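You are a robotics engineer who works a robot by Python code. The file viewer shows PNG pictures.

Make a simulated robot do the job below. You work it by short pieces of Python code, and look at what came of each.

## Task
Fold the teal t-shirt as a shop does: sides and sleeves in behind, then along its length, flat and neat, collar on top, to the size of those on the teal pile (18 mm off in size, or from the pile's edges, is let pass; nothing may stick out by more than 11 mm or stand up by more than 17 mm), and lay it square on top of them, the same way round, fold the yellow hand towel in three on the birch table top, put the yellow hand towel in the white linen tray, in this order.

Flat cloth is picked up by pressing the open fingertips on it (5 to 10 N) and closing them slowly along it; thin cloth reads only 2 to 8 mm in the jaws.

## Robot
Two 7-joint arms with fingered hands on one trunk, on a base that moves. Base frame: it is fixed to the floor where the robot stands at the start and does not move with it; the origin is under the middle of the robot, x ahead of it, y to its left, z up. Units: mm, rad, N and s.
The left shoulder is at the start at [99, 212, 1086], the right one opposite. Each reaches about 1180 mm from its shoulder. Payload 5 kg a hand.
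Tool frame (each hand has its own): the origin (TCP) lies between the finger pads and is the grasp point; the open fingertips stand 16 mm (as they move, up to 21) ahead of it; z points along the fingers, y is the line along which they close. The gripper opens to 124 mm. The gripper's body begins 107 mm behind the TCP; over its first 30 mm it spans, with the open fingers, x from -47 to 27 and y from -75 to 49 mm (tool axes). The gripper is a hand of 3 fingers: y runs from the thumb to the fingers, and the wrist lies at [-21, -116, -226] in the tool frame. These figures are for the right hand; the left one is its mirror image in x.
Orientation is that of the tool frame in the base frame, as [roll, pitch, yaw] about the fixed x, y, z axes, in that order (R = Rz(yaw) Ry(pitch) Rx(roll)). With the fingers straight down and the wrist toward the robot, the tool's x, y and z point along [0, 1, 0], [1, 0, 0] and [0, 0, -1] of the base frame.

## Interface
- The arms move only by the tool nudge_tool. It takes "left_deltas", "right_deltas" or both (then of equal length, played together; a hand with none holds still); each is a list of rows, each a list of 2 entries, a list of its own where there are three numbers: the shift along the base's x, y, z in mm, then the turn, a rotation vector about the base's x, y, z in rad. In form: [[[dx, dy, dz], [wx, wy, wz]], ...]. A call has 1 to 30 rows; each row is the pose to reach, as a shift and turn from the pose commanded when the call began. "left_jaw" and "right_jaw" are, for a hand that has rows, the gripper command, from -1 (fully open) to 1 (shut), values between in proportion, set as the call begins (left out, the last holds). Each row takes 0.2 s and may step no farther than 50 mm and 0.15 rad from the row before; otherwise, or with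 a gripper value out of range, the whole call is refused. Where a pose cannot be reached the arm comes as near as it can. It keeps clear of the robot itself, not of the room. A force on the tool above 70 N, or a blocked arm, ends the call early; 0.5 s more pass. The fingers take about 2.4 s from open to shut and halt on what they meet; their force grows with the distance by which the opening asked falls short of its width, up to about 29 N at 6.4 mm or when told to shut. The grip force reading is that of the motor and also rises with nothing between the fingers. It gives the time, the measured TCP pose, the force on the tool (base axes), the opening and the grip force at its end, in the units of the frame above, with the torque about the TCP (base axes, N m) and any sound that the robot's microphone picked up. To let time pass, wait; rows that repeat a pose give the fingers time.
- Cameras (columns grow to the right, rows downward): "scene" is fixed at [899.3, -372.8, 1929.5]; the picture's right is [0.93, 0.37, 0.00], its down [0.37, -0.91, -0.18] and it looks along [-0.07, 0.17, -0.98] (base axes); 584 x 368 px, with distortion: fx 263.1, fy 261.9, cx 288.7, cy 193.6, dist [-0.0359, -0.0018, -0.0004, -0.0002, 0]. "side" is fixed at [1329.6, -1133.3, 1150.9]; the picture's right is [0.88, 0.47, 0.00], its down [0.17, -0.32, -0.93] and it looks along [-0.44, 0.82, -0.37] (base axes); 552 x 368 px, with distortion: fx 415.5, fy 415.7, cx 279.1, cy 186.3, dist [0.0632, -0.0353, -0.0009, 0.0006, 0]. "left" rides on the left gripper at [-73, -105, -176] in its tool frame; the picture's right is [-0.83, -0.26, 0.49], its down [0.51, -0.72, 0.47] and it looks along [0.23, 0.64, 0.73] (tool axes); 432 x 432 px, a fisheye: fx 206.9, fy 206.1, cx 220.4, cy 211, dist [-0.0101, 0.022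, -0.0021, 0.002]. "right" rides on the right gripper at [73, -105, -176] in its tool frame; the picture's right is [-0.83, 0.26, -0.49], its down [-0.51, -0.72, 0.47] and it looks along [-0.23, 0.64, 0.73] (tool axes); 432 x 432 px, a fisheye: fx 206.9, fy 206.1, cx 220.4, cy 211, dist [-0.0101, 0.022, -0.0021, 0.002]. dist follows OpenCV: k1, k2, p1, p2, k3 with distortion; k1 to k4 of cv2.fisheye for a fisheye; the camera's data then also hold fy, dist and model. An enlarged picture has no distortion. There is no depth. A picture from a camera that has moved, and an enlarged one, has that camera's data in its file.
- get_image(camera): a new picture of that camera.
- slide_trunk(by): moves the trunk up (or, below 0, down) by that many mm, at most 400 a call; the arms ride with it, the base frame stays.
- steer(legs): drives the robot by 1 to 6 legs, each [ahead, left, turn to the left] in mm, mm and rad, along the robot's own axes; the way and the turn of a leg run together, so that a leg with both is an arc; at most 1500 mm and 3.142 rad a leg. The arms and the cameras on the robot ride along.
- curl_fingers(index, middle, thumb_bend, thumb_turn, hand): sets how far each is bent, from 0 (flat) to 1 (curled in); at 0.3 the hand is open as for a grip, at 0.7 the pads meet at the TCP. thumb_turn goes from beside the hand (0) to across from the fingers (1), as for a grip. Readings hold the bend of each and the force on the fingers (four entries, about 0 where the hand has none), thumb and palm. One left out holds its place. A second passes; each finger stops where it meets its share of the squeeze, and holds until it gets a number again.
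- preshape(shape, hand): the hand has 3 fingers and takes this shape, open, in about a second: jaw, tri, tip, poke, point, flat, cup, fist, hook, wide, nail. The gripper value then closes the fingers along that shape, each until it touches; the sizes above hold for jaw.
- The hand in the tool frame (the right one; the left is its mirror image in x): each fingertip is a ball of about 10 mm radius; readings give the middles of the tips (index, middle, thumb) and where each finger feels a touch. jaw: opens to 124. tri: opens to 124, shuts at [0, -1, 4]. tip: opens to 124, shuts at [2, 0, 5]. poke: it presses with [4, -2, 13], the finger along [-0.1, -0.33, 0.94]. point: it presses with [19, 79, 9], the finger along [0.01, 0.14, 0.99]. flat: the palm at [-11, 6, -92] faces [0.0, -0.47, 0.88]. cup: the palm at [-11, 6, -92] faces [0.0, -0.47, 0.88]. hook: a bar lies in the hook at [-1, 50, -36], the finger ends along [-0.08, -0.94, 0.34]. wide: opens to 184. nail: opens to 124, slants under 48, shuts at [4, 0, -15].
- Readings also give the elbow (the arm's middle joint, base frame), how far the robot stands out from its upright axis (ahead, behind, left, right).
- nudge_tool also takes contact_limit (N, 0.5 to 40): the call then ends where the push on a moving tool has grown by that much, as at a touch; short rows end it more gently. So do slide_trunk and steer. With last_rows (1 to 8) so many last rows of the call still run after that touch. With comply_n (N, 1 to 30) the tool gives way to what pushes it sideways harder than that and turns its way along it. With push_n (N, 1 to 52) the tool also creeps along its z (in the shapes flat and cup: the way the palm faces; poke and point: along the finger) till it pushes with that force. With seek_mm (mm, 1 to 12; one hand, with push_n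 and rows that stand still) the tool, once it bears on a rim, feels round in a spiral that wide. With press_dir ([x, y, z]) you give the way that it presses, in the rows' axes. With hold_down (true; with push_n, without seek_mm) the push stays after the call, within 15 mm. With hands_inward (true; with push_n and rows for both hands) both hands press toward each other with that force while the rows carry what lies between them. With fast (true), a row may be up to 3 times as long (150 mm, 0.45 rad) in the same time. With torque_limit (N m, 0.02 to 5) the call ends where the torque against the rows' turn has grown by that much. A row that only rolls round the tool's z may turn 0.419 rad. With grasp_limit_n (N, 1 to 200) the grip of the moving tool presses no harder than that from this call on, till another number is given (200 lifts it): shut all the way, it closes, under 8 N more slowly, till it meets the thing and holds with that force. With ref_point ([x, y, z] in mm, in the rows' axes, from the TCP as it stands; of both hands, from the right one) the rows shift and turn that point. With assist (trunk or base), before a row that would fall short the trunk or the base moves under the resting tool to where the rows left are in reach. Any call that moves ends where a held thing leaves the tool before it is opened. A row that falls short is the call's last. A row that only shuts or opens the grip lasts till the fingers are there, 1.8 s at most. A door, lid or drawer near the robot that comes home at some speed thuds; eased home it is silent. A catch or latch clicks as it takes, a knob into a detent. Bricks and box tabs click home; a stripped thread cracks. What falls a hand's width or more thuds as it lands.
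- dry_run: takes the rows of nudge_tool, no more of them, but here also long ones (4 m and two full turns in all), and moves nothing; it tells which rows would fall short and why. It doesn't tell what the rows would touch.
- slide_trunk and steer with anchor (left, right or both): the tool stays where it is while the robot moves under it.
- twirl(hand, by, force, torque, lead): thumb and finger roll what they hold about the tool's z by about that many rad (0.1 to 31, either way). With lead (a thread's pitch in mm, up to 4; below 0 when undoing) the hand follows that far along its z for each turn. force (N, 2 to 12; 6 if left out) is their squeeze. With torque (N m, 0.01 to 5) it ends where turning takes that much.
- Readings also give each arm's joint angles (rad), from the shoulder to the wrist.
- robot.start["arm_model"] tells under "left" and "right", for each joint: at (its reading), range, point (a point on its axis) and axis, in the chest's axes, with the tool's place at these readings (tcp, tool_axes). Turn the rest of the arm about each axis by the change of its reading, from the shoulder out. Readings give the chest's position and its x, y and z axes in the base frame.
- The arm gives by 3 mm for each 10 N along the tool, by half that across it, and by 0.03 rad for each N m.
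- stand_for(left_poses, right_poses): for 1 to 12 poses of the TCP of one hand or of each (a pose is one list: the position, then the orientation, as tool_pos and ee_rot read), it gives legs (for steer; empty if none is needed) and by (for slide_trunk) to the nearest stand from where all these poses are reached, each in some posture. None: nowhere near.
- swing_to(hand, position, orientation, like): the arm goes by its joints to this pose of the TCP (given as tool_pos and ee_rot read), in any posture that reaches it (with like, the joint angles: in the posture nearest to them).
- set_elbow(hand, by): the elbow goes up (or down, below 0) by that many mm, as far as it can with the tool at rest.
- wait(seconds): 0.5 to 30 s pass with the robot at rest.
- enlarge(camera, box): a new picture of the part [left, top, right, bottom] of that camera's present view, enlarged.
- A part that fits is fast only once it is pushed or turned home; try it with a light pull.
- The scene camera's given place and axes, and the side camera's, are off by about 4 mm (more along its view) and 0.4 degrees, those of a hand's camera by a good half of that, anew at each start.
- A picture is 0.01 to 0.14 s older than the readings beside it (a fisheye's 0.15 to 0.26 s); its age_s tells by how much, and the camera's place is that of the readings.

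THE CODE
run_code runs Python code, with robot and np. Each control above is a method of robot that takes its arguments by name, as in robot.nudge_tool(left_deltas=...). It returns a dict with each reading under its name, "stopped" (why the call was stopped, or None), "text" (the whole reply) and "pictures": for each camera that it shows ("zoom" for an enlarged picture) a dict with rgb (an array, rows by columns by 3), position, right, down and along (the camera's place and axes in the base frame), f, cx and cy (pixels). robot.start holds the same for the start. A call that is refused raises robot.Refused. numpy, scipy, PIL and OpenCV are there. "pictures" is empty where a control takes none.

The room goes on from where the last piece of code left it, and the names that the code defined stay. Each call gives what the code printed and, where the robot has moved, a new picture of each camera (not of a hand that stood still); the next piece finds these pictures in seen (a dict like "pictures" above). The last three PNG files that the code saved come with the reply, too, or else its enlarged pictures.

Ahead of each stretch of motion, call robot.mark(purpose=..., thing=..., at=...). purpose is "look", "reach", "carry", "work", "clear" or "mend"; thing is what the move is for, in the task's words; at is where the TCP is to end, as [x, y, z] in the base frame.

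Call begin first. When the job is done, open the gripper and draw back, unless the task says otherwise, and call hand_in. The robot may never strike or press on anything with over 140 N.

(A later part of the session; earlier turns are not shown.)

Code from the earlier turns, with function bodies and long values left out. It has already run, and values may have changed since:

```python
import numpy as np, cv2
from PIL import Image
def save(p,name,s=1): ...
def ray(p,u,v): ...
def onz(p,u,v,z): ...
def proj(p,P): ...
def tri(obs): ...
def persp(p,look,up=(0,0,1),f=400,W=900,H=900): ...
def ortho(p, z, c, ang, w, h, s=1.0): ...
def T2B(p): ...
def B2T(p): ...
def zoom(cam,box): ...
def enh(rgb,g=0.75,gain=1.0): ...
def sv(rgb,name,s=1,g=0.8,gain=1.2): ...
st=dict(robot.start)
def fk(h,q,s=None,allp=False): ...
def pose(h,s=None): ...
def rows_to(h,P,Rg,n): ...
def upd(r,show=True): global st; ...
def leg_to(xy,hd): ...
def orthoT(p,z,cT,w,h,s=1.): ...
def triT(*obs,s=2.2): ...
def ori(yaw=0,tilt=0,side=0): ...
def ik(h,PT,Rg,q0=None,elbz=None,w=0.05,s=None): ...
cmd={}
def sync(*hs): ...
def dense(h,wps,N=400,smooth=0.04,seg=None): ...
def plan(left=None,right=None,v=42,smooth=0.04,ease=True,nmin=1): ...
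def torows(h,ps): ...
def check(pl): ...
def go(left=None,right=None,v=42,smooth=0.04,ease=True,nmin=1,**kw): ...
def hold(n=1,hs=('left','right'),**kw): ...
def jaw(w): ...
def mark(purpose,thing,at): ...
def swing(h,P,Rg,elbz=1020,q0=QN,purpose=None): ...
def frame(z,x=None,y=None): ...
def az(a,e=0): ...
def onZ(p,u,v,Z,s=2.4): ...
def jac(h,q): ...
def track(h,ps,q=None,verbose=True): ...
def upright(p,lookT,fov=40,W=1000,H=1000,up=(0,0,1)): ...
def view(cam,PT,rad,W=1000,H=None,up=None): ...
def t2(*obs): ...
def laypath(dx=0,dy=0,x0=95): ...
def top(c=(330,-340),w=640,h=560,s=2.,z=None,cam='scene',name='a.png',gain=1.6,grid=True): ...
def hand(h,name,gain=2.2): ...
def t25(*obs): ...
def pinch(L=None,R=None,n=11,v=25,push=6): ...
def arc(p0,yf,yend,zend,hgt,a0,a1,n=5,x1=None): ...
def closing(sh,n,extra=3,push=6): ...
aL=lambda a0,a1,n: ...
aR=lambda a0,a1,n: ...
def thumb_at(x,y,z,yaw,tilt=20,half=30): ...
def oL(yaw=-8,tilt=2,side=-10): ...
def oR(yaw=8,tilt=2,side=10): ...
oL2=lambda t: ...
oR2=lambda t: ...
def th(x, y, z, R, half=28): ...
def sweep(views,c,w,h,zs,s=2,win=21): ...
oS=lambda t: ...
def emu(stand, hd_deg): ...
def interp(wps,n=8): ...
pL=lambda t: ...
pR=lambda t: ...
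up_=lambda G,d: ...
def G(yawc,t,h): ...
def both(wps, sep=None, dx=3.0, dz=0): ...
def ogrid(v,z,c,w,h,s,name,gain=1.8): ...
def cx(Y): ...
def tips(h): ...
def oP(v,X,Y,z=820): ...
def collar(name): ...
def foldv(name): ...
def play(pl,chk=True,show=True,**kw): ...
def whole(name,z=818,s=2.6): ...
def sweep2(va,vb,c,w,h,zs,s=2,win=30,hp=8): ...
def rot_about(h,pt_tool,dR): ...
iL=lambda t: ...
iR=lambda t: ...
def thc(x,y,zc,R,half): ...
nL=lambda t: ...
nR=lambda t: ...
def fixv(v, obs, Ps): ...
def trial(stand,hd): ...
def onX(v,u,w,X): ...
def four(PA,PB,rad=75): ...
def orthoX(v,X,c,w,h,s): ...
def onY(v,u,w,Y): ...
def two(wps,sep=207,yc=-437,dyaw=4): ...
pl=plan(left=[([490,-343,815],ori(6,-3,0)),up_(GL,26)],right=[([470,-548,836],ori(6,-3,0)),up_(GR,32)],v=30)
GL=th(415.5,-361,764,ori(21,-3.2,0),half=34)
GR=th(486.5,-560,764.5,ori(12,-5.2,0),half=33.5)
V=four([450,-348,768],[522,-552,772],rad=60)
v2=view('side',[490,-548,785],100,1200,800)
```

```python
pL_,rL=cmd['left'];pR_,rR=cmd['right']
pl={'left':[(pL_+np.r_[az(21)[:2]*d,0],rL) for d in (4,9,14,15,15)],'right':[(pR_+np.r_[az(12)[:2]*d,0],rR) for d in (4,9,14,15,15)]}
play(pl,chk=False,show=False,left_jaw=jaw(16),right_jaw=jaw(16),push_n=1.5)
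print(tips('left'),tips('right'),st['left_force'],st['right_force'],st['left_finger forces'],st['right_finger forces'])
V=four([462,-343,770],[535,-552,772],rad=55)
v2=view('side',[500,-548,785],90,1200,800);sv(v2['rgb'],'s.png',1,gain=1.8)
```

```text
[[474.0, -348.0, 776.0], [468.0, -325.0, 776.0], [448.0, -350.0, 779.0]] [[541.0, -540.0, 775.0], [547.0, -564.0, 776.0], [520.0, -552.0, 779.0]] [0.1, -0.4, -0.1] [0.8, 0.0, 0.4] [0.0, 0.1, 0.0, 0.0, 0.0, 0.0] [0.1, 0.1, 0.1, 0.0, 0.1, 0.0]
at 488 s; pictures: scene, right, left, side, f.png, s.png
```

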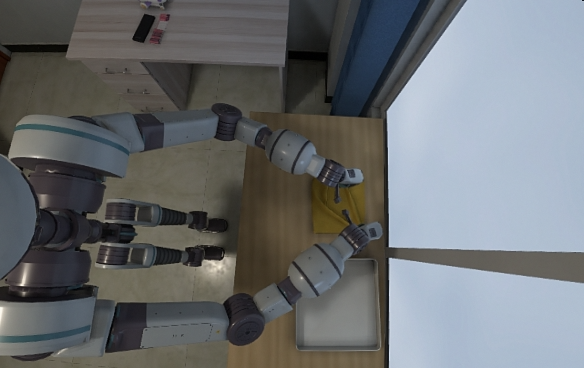

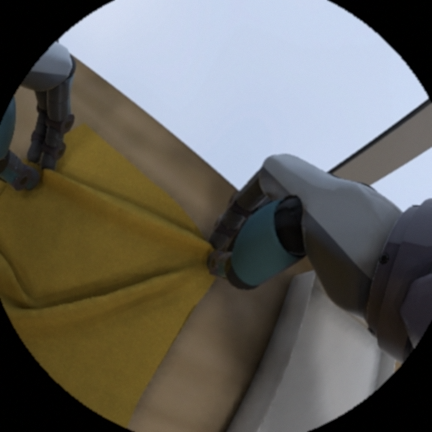

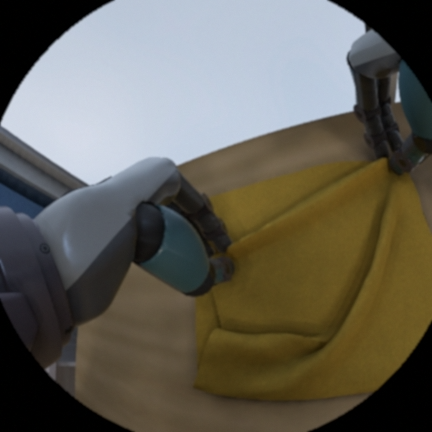

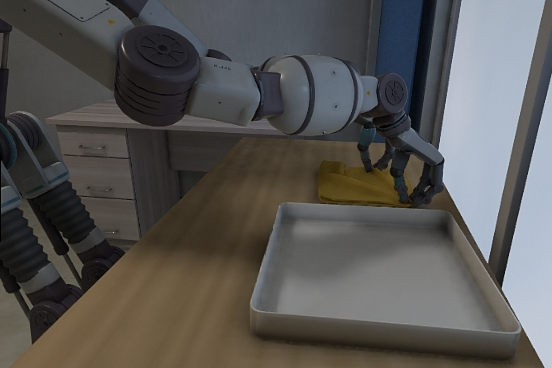

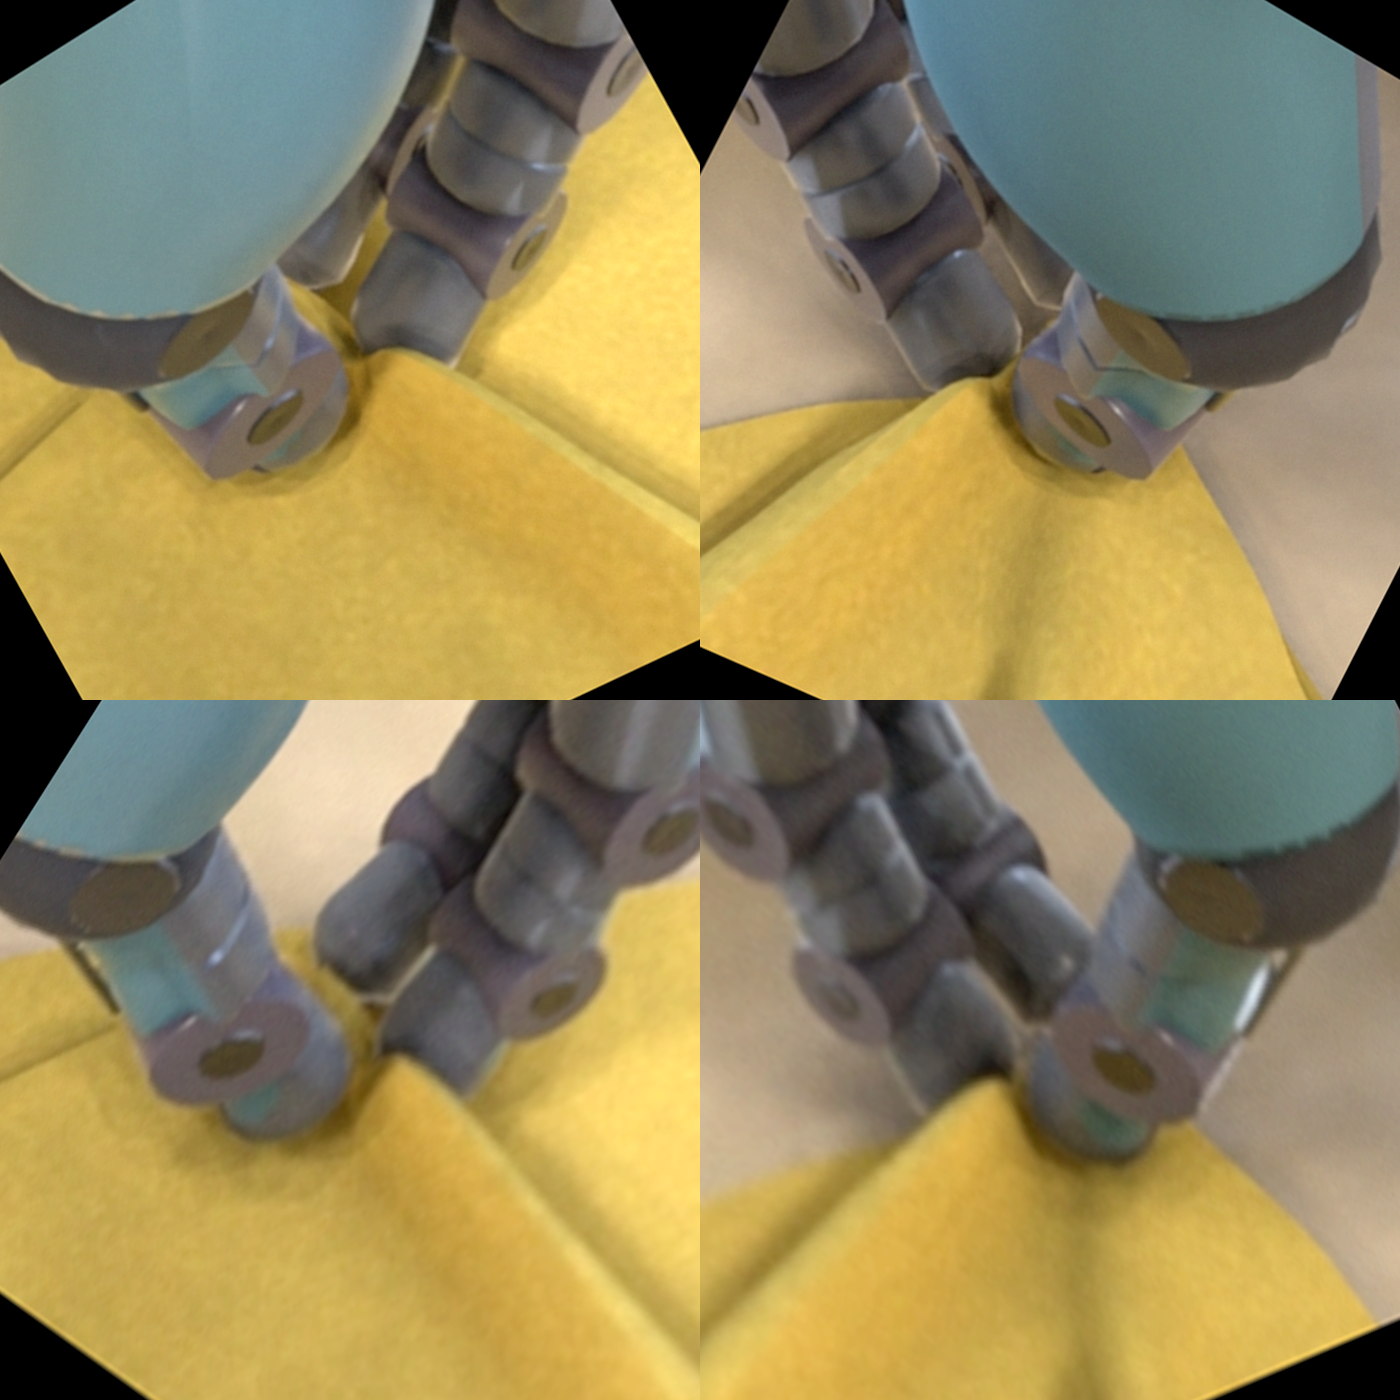

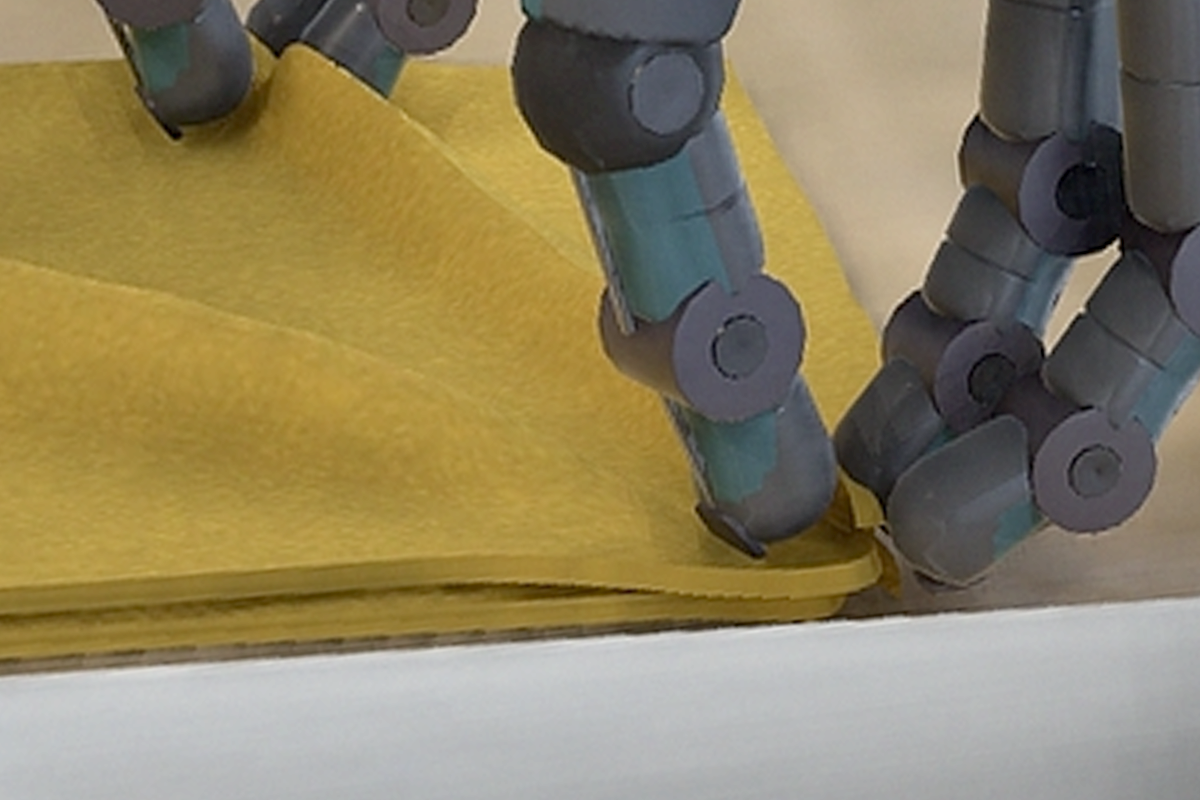

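```python
v2=view('side',[530,-560,770],35,1000,800);sv(v2['rgb'],'s.png',1,gain=2.4)
T1=top((420,-440),360,300,3,764,'scene','t.png')
v=view('left',[520,-510,768],70,900,900,up=(1,0,0));sv(v['rgb'],'l.png',1,gain=2.2)
```

```text
at 488 s; pictures: s.png, t.png, l.png
```

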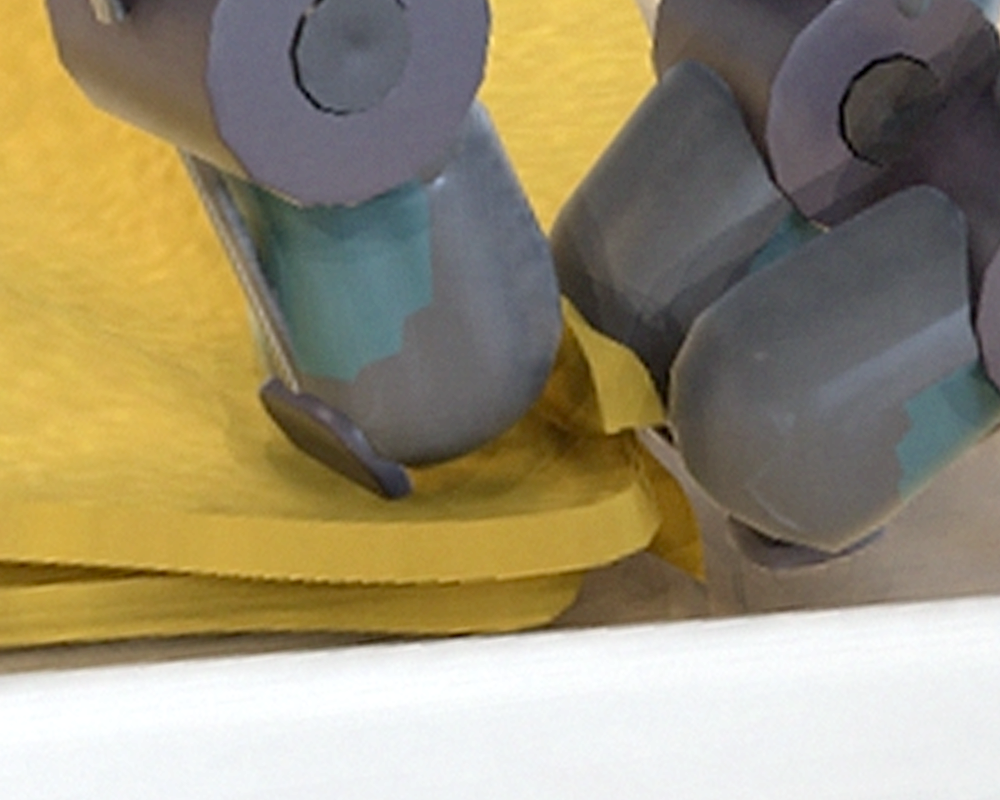

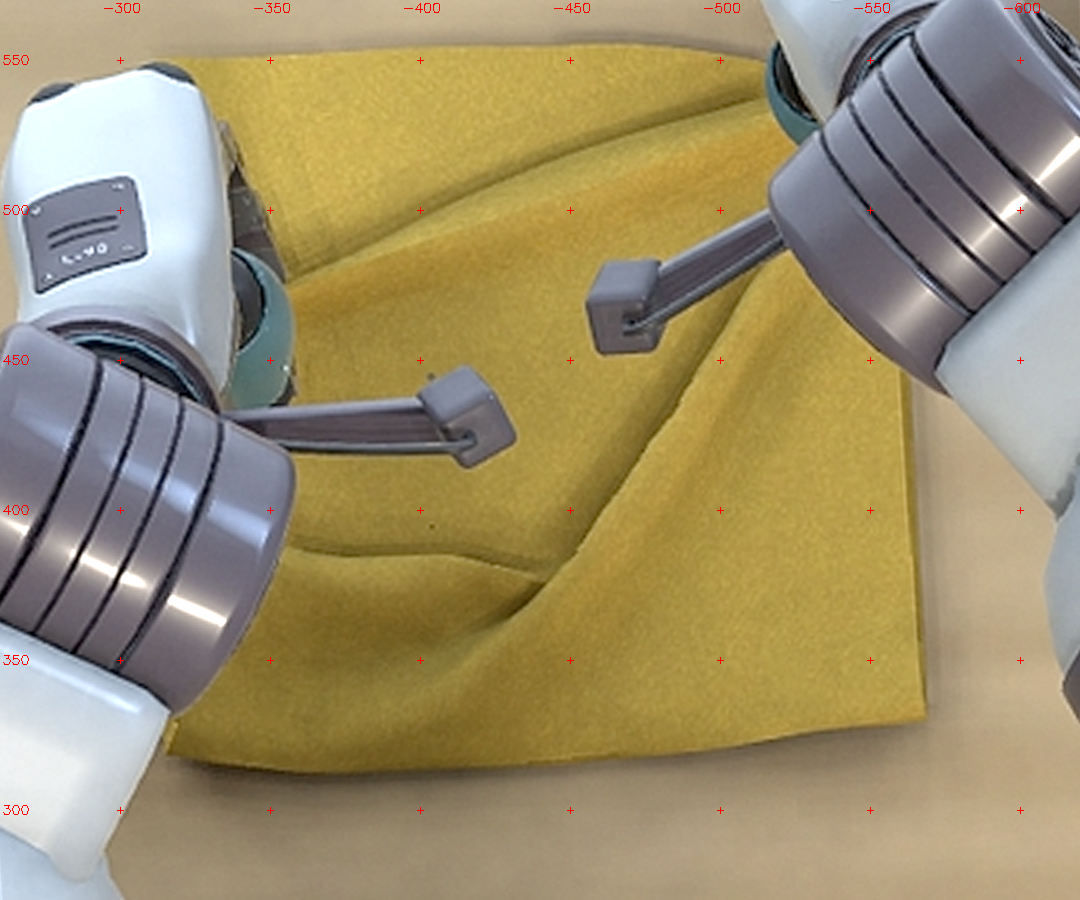

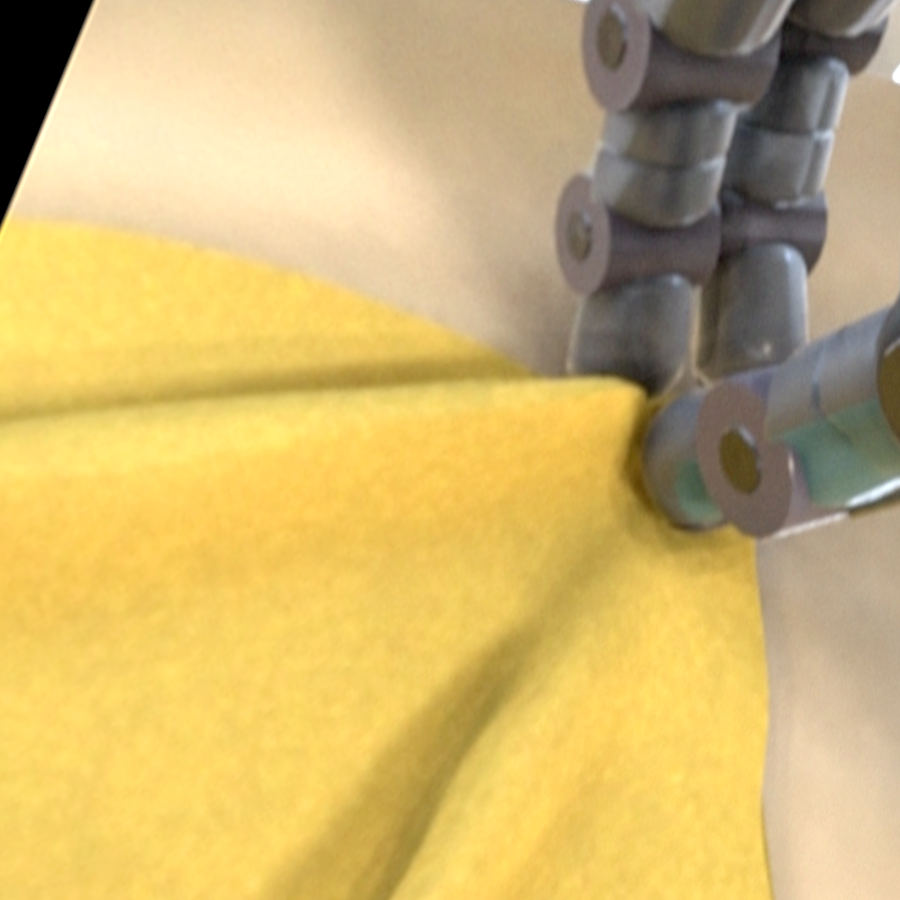

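```python
pl={h:[(cmd[h][0]+np.array(d),cmd[h][1]) for d in ([1,0,0.5],[2,0,1],[2,0,1],[2,0,1],[2,0,1],[0,0,8],[-4,0,20],[-9,0,34],[-12,0,42])] for h in('left','right')}
play(pl,chk=False,left_jaw=1,right_jaw=1)
print(st['left_fingertips'],st['right_fingertips'])
V=four([455,-343,805],[525,-552,805],rad=65)
v2=view('side',[490,-548,795],110,1200,800);sv(v2['rgb'],'s.png',1,gain=2.)
```

```text
t 491.2 stopped: None
  left T [ 449.8 -345.1  822.7] F [ 0.6  0.4 -0.2] w 4.7 gf 21.9 ff [0.0, 0.0, 0.1, 0.1, 0.1, 0.0] elb [ -46. -170. 1007.] q [0.91, 0.58, -0.65, 1.53, 0.34, -1.35, 0.9]
  right T [ 519.6 -551.3  820.5] F [ 0.3  0.4 -0.3] w 2.1 gf 22.3 ff [0.0, 0.0, 0.0, 0.0, 0.0, 0.1] elb [  91. -876. 1077.] q [1.28, 0.16, -1.1, 1.07, 0.58, -1.1, 0.63]
  | left joints allow a turn about the tool's z of: [2.618, -1.047] | right joints allow a turn about the tool's z of: [1.396, -1.222] | stops so far: 1, the hardest at 94 N
[[-9.0, 9.0, 3.6], [15.3, 11.1, 4.2], [-1.4, -11.4, 2.8]] [[9.4, 8.9, 4.9], [-15.2, 8.0, 4.1], [1.7, -10.3, 3.0]]
at 491 s; pictures: scene, right, left, side, f.png, s.png
```

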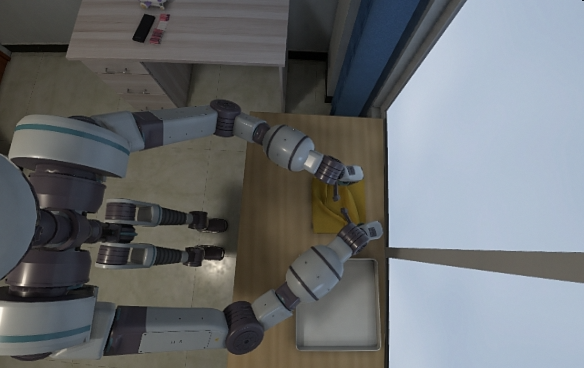

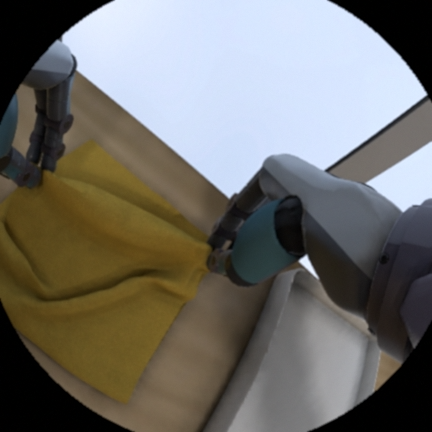

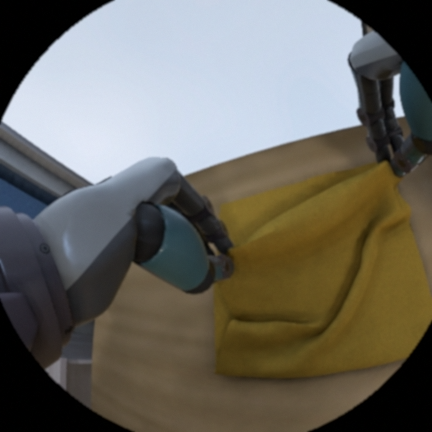

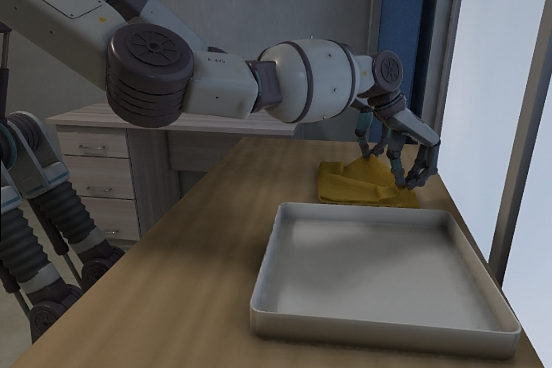

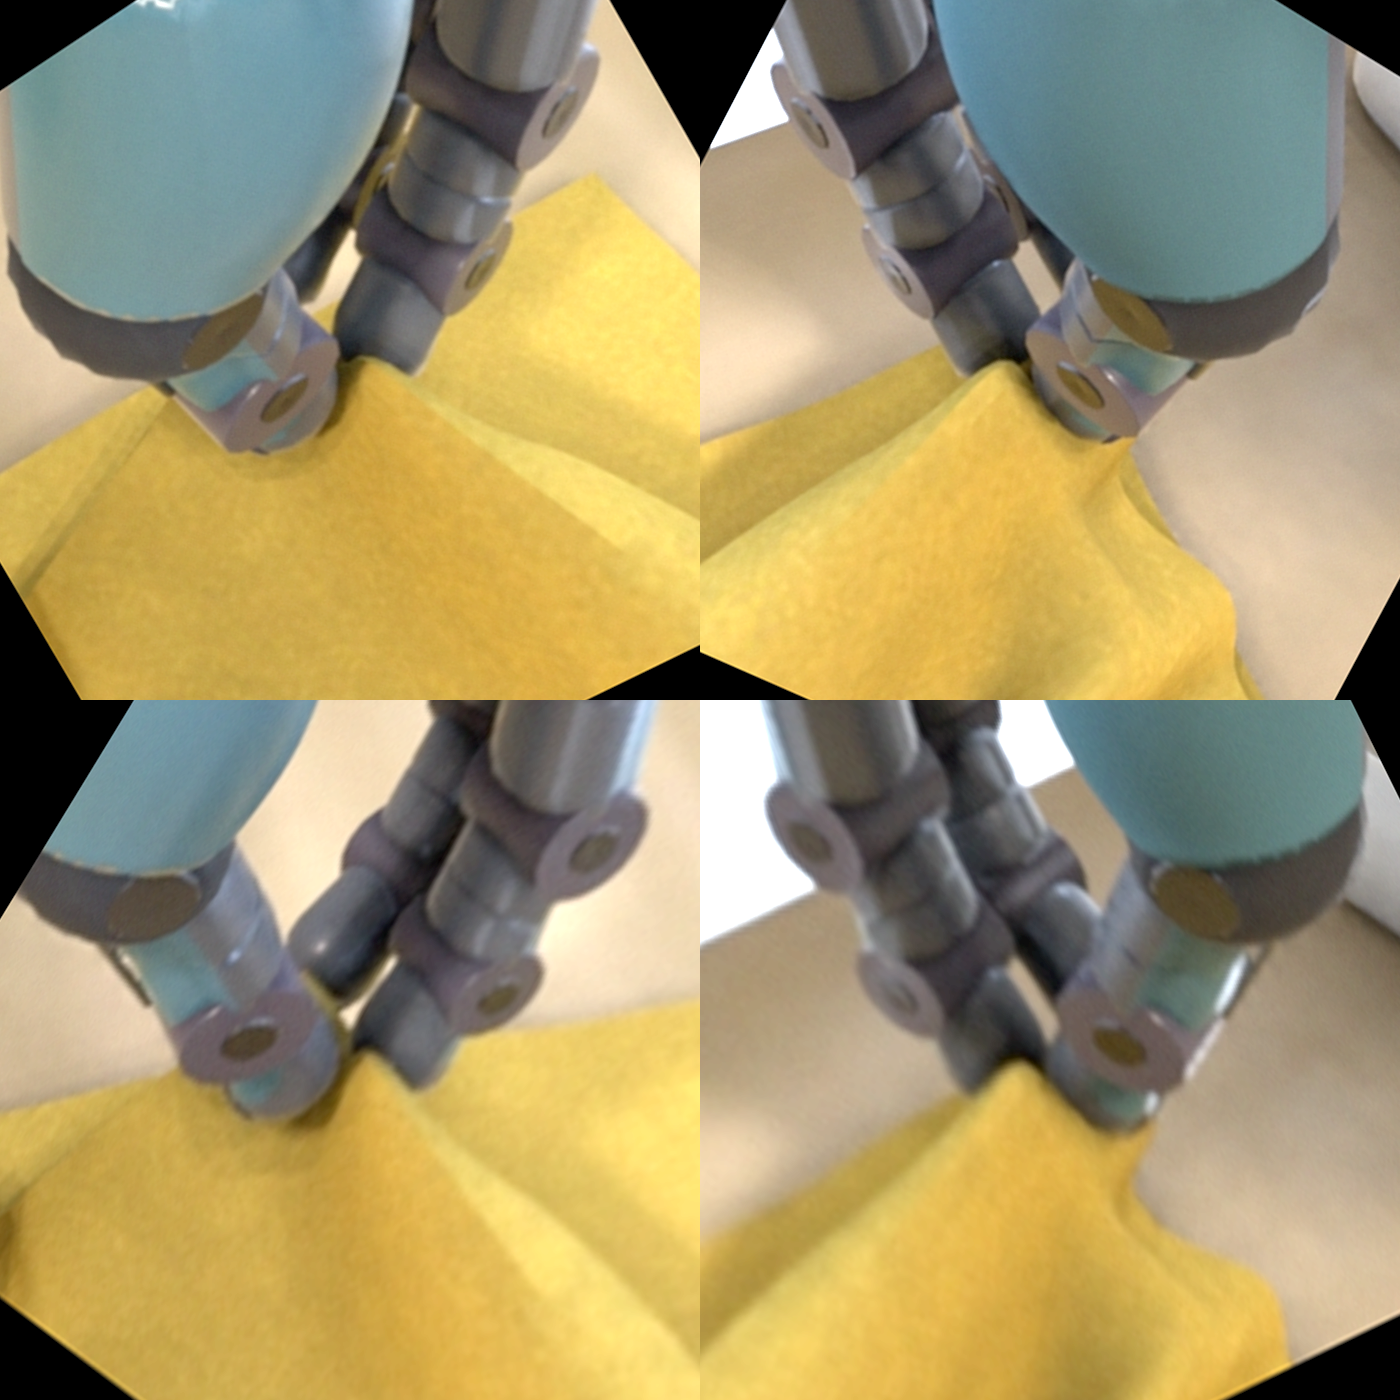

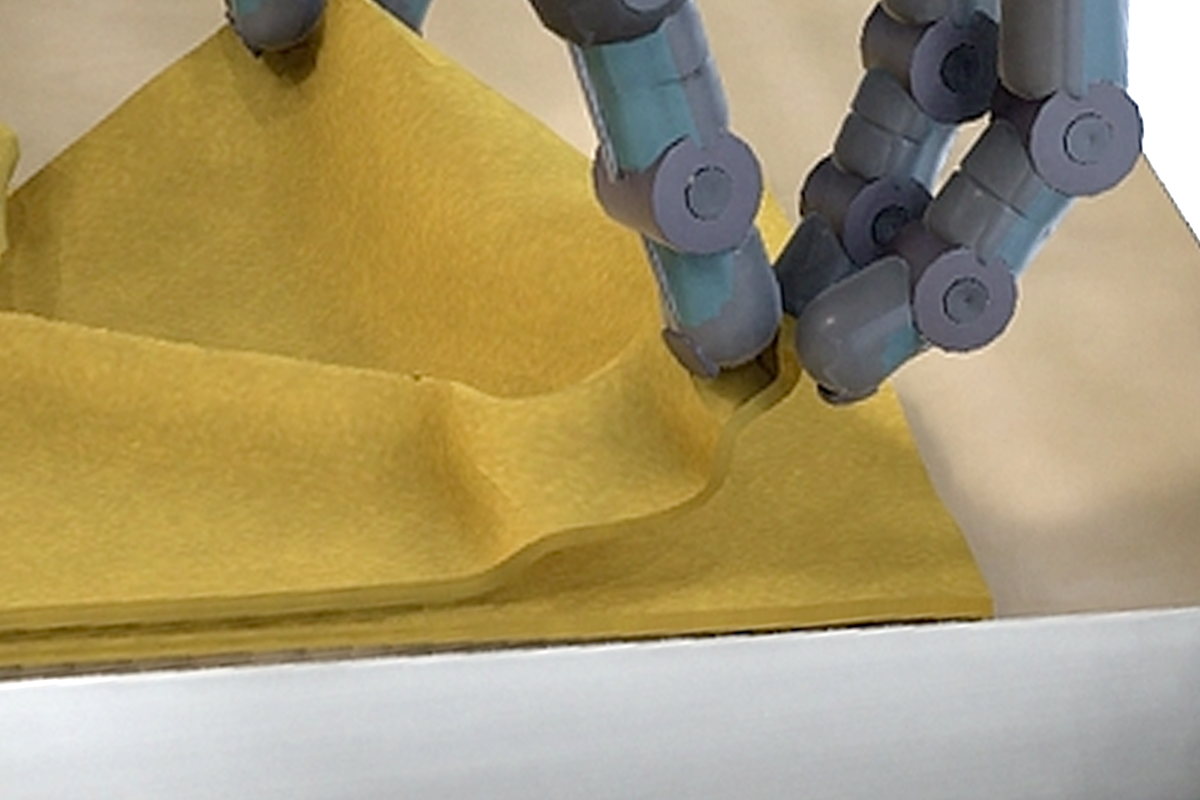

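```python
mark('mend','yellow hand towel',[232,-443,942])
Lw=[([410,-340,940],ori(10,0,0)),([325,-337,1015],ori(0,6,0)),([230,-335,940],ori(-4,8,0))]
Rw=[([440,-551,945],ori(9,0,0)),([330,-551,1018],ori(5,6,0)),([230,-549,943],ori(3,8,0))]
pl=plan(left=Lw,right=Rw,v=32)
track('left',pl['left']);track('right',pl['right']);print([int(np.linalg.norm(p[0]-q[0])) for p,q in zip(pl['left'],pl['right'])])
play(pl)
vs=view('side',[370,-440,840],260,1400,800);sv(vs['rgb'],'s.png',1,gain=1.8)
T1=top((380,-440),460,500,2,760,'scene','t.png')
V=four([230,-336,925],[230,-549,925],rad=65)
```

```text
left end q [0.48, 1.06, -0.45, 2.28, 0.48, -1.17, 0.85] elb [-230.    3. 1096.] min elb z 1013 max err 0.0
right end q [1.08, 0.42, -1.2, 2.14, 0.16, -1.71, 1.22] elb [  13. -996. 1021.] min elb z 1021 max err 0.0
[217, 215, 214, 213, 213, 213, 213, 213, 213, 213, 214, 214, 214, 214, 214]
t 494.7 stopped: None
  left T [ 229.8 -334.2  940. ] F [-0.3 -0.2 -0.3] w 2.0 gf 22.5 ff [0.1, 0.0, 0.0, 0.0, 0.1, 0.0] elb [-228.    5. 1100.] q [0.49, 1.07, -0.47, 2.29, 0.47, -1.17, 0.86]
  right T [ 230.4 -546.5  944. ] F [-0.5 -0.3  1. ] w 2.0 gf 21.5 ff [0.1, 0.0, 0.1, 0.1, 0.1, 0.1] elb [  12. -994. 1027.] q [1.09, 0.42, -1.21, 2.14, 0.17, -1.71, 1.22]
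  | left joints allow a turn about the tool's z of: [4.014, -1.047] | right joints allow a turn about the tool's z of: [0.349, -4.538] | stops so far: 1, the hardest at 94 N
at 496 s; pictures: scene, right, left, side, s.png, t.png, f.png
```

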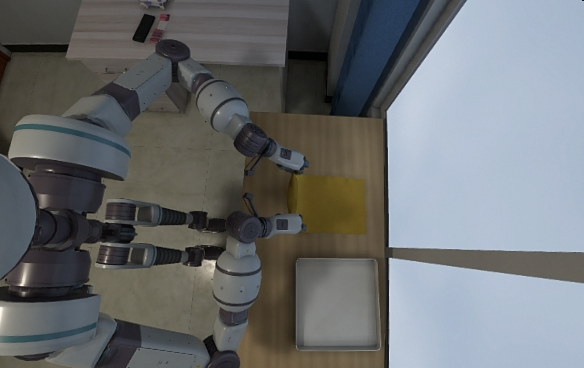

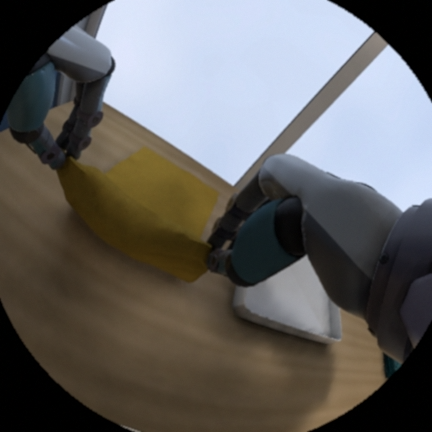

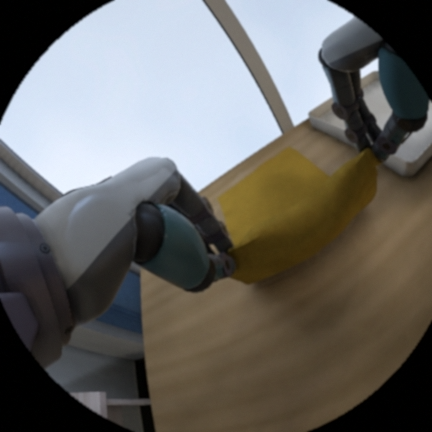

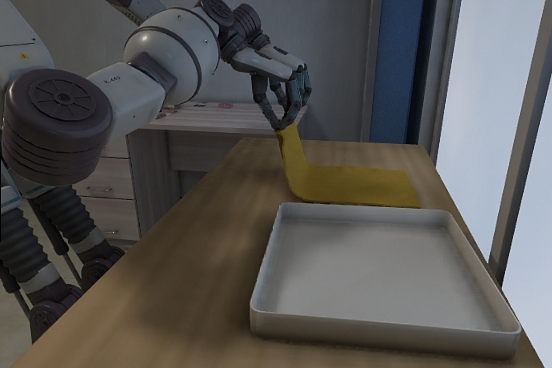

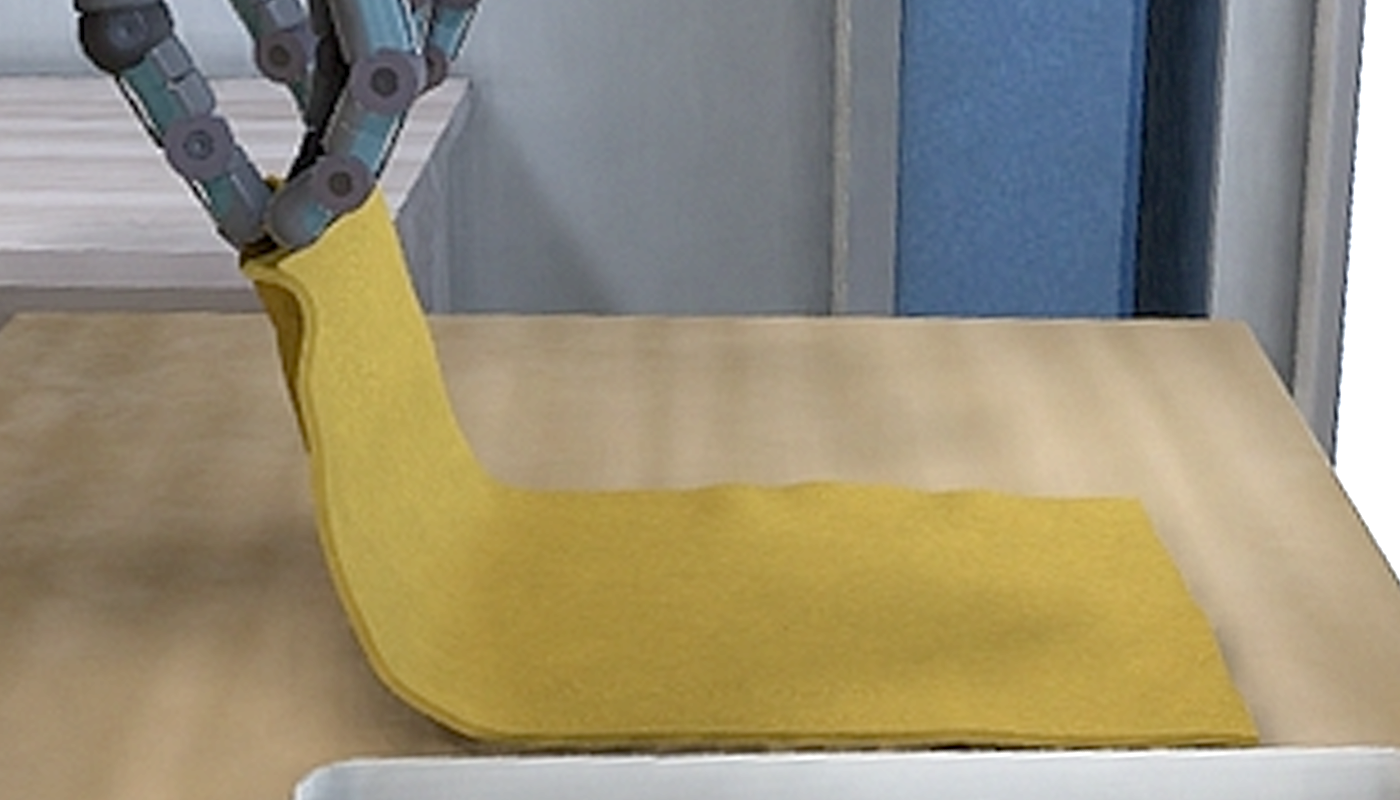

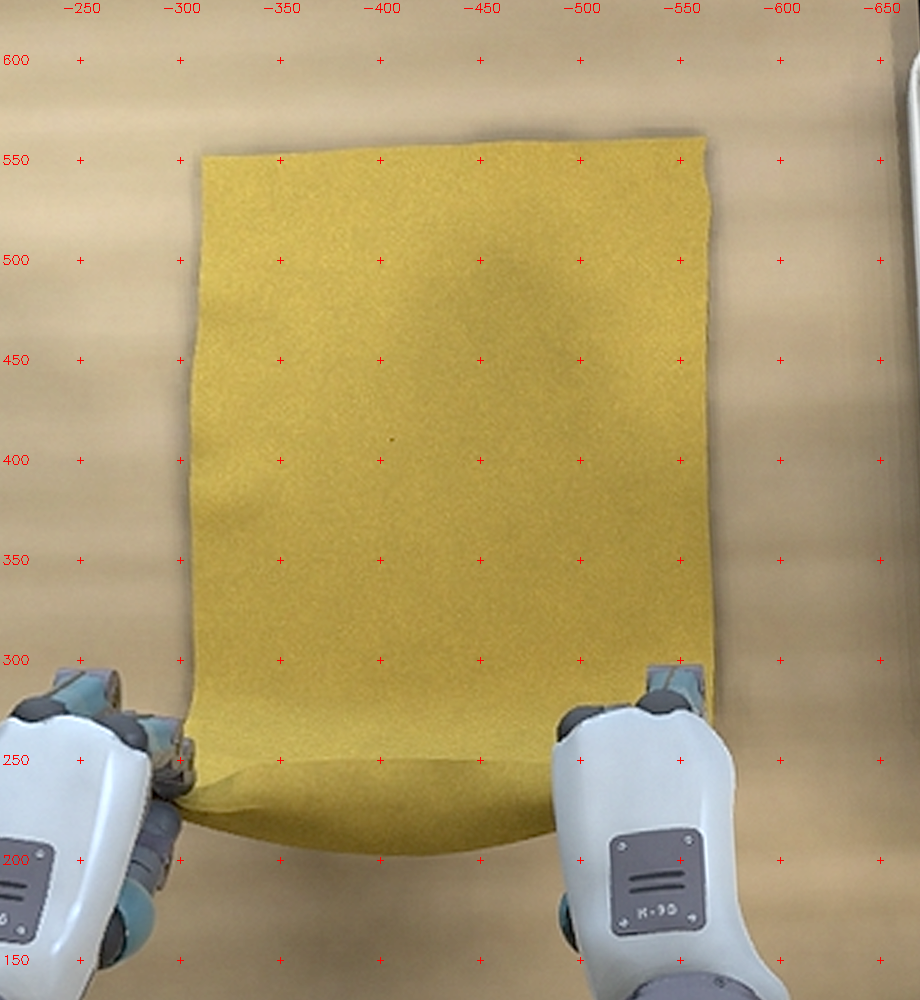

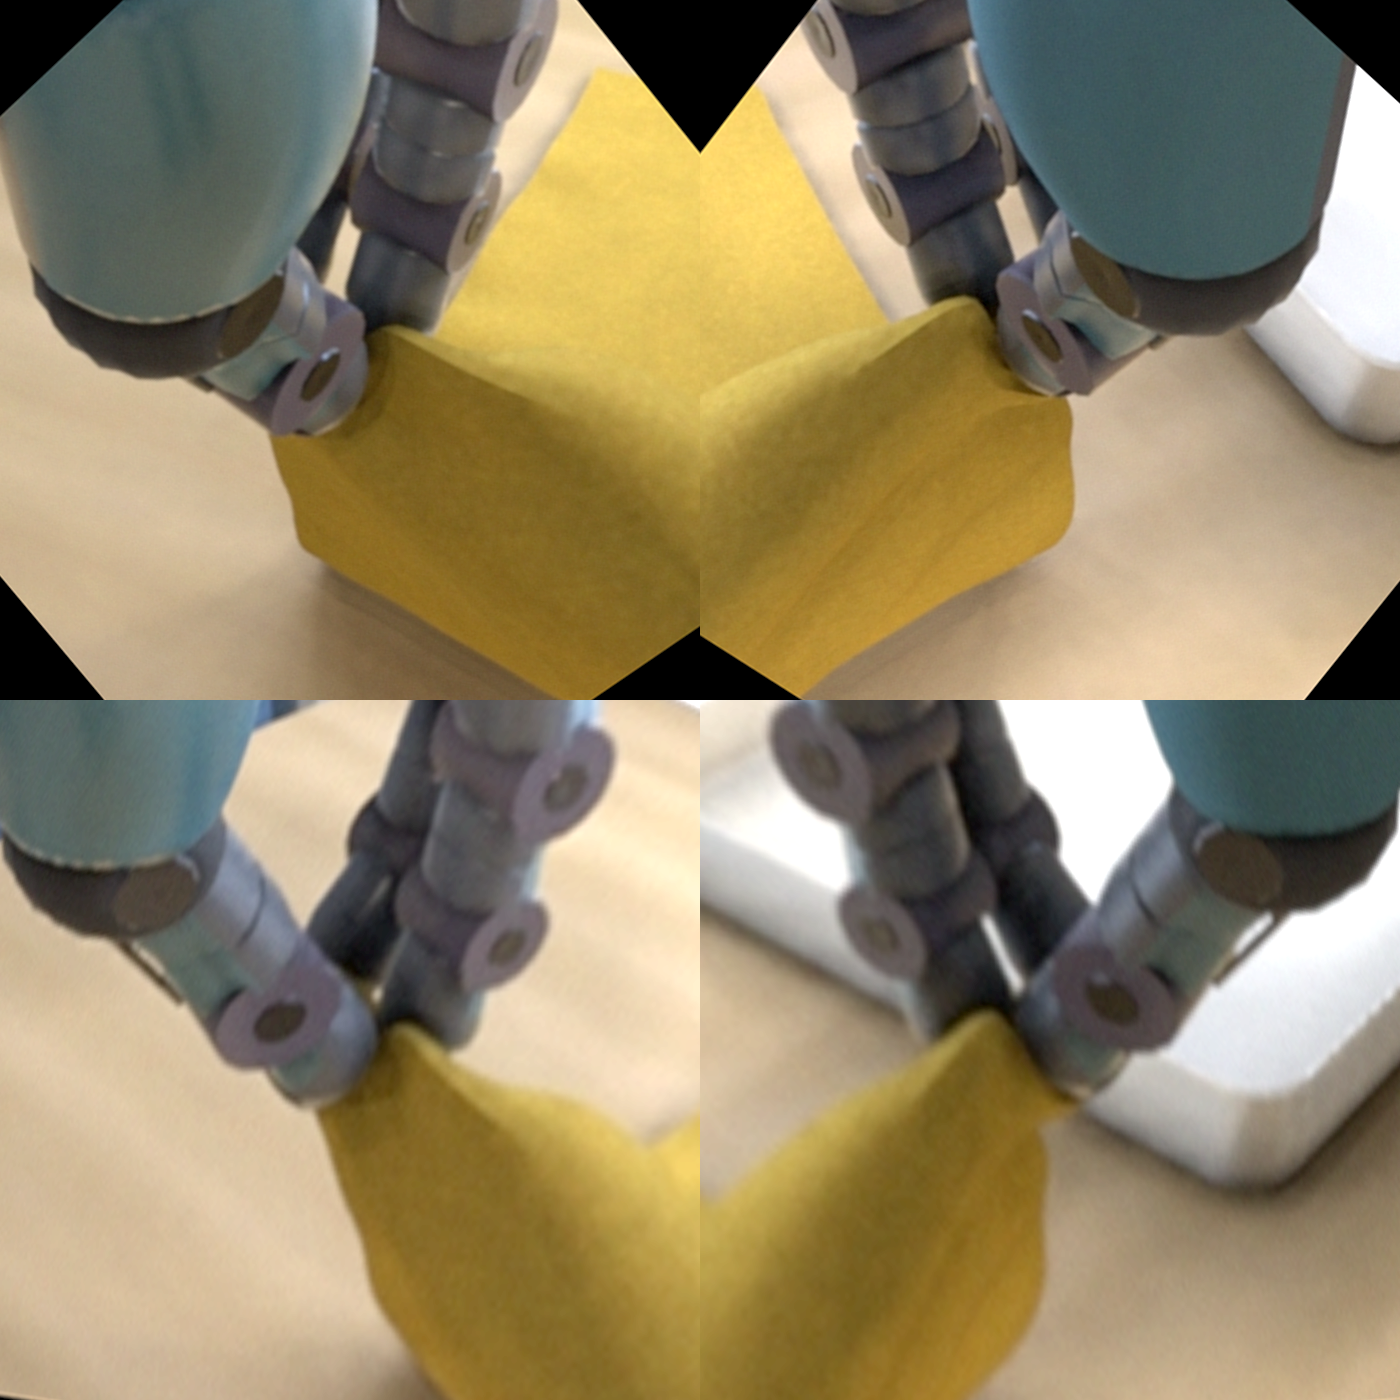

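```python
mark('work','yellow hand towel',[355,-442,788])
Lw=[([290,-333,905],ori(-4,5,0)),([348,-332,848],ori(-4,2,0)),([358,-332,815],ori(-4,0,0)),([349,-332,789],ori(-4,-2,0))]
Rw=[([296,-549,908],ori(3,5,0)),([356,-549.5,850],ori(3,2,0)),([367,-549.5,815],ori(3,0,0)),([358,-549.5,789],ori(3,-2,0))]
pl=plan(left=Lw,right=Rw,v=22)
track('left',pl['left']);track('right',pl['right'])
play(pl)
vs=view('side',[340,-480,790],180,1400,800);sv(vs['rgb'],'s.png',1,gain=1.8)
T1=top((380,-440),460,460,2,768,'scene','t.png')
a=view('left',[320,-440,770],190,900,900,up=(1,0,0));b=view('right',[320,-440,770],190,900,900,up=(1,0,0))
Image.fromarray(np.hstack([ogrid(v,768,(310,-435),320,240,2.6,None,gain=2.) for v in(a,b)])).save('ab.png')
```

```text
left end q [0.71, 0.8, -0.65, 1.75, 0.55, -1.09, 0.59] elb [-141.  -81. 1023.] min elb z 1023 max err 0.0
right end q [1.09, 0.33, -1.2, 1.6, 0.31, -1.33, 1.09] elb [  24. -957. 1015.] min elb z 1015 max err 0.0
t 498.4 stopped: None
  left T [ 346.7 -333.9  789. ] F [ 0.5 -0.3  1.6] w 1.8 gf 21.8 ff [0.0, 0.0, 0.0, 0.0, 0.0, 0.0] elb [-147.  -82. 1017.] q [0.7, 0.79, -0.64, 1.76, 0.53, -1.09, 0.59]
  right T [ 358.5 -550.2  789.6] F [-0.7  0.9  0.6] w 2.0 gf 22.3 ff [0.0, 0.0, 0.0, 0.1, 0.0, 0.1] elb [  24. -956. 1012.] q [1.08, 0.33, -1.19, 1.6, 0.3, -1.33, 1.08]
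  | left joints allow a turn about the tool's z of: [3.491, -1.571] | right joints allow a turn about the tool's z of: [1.222, -3.665] | stops so far: 1, the hardest at 94 N
at 498 s; pictures: scene, right, left, side, s.png, t.png, ab.png
```

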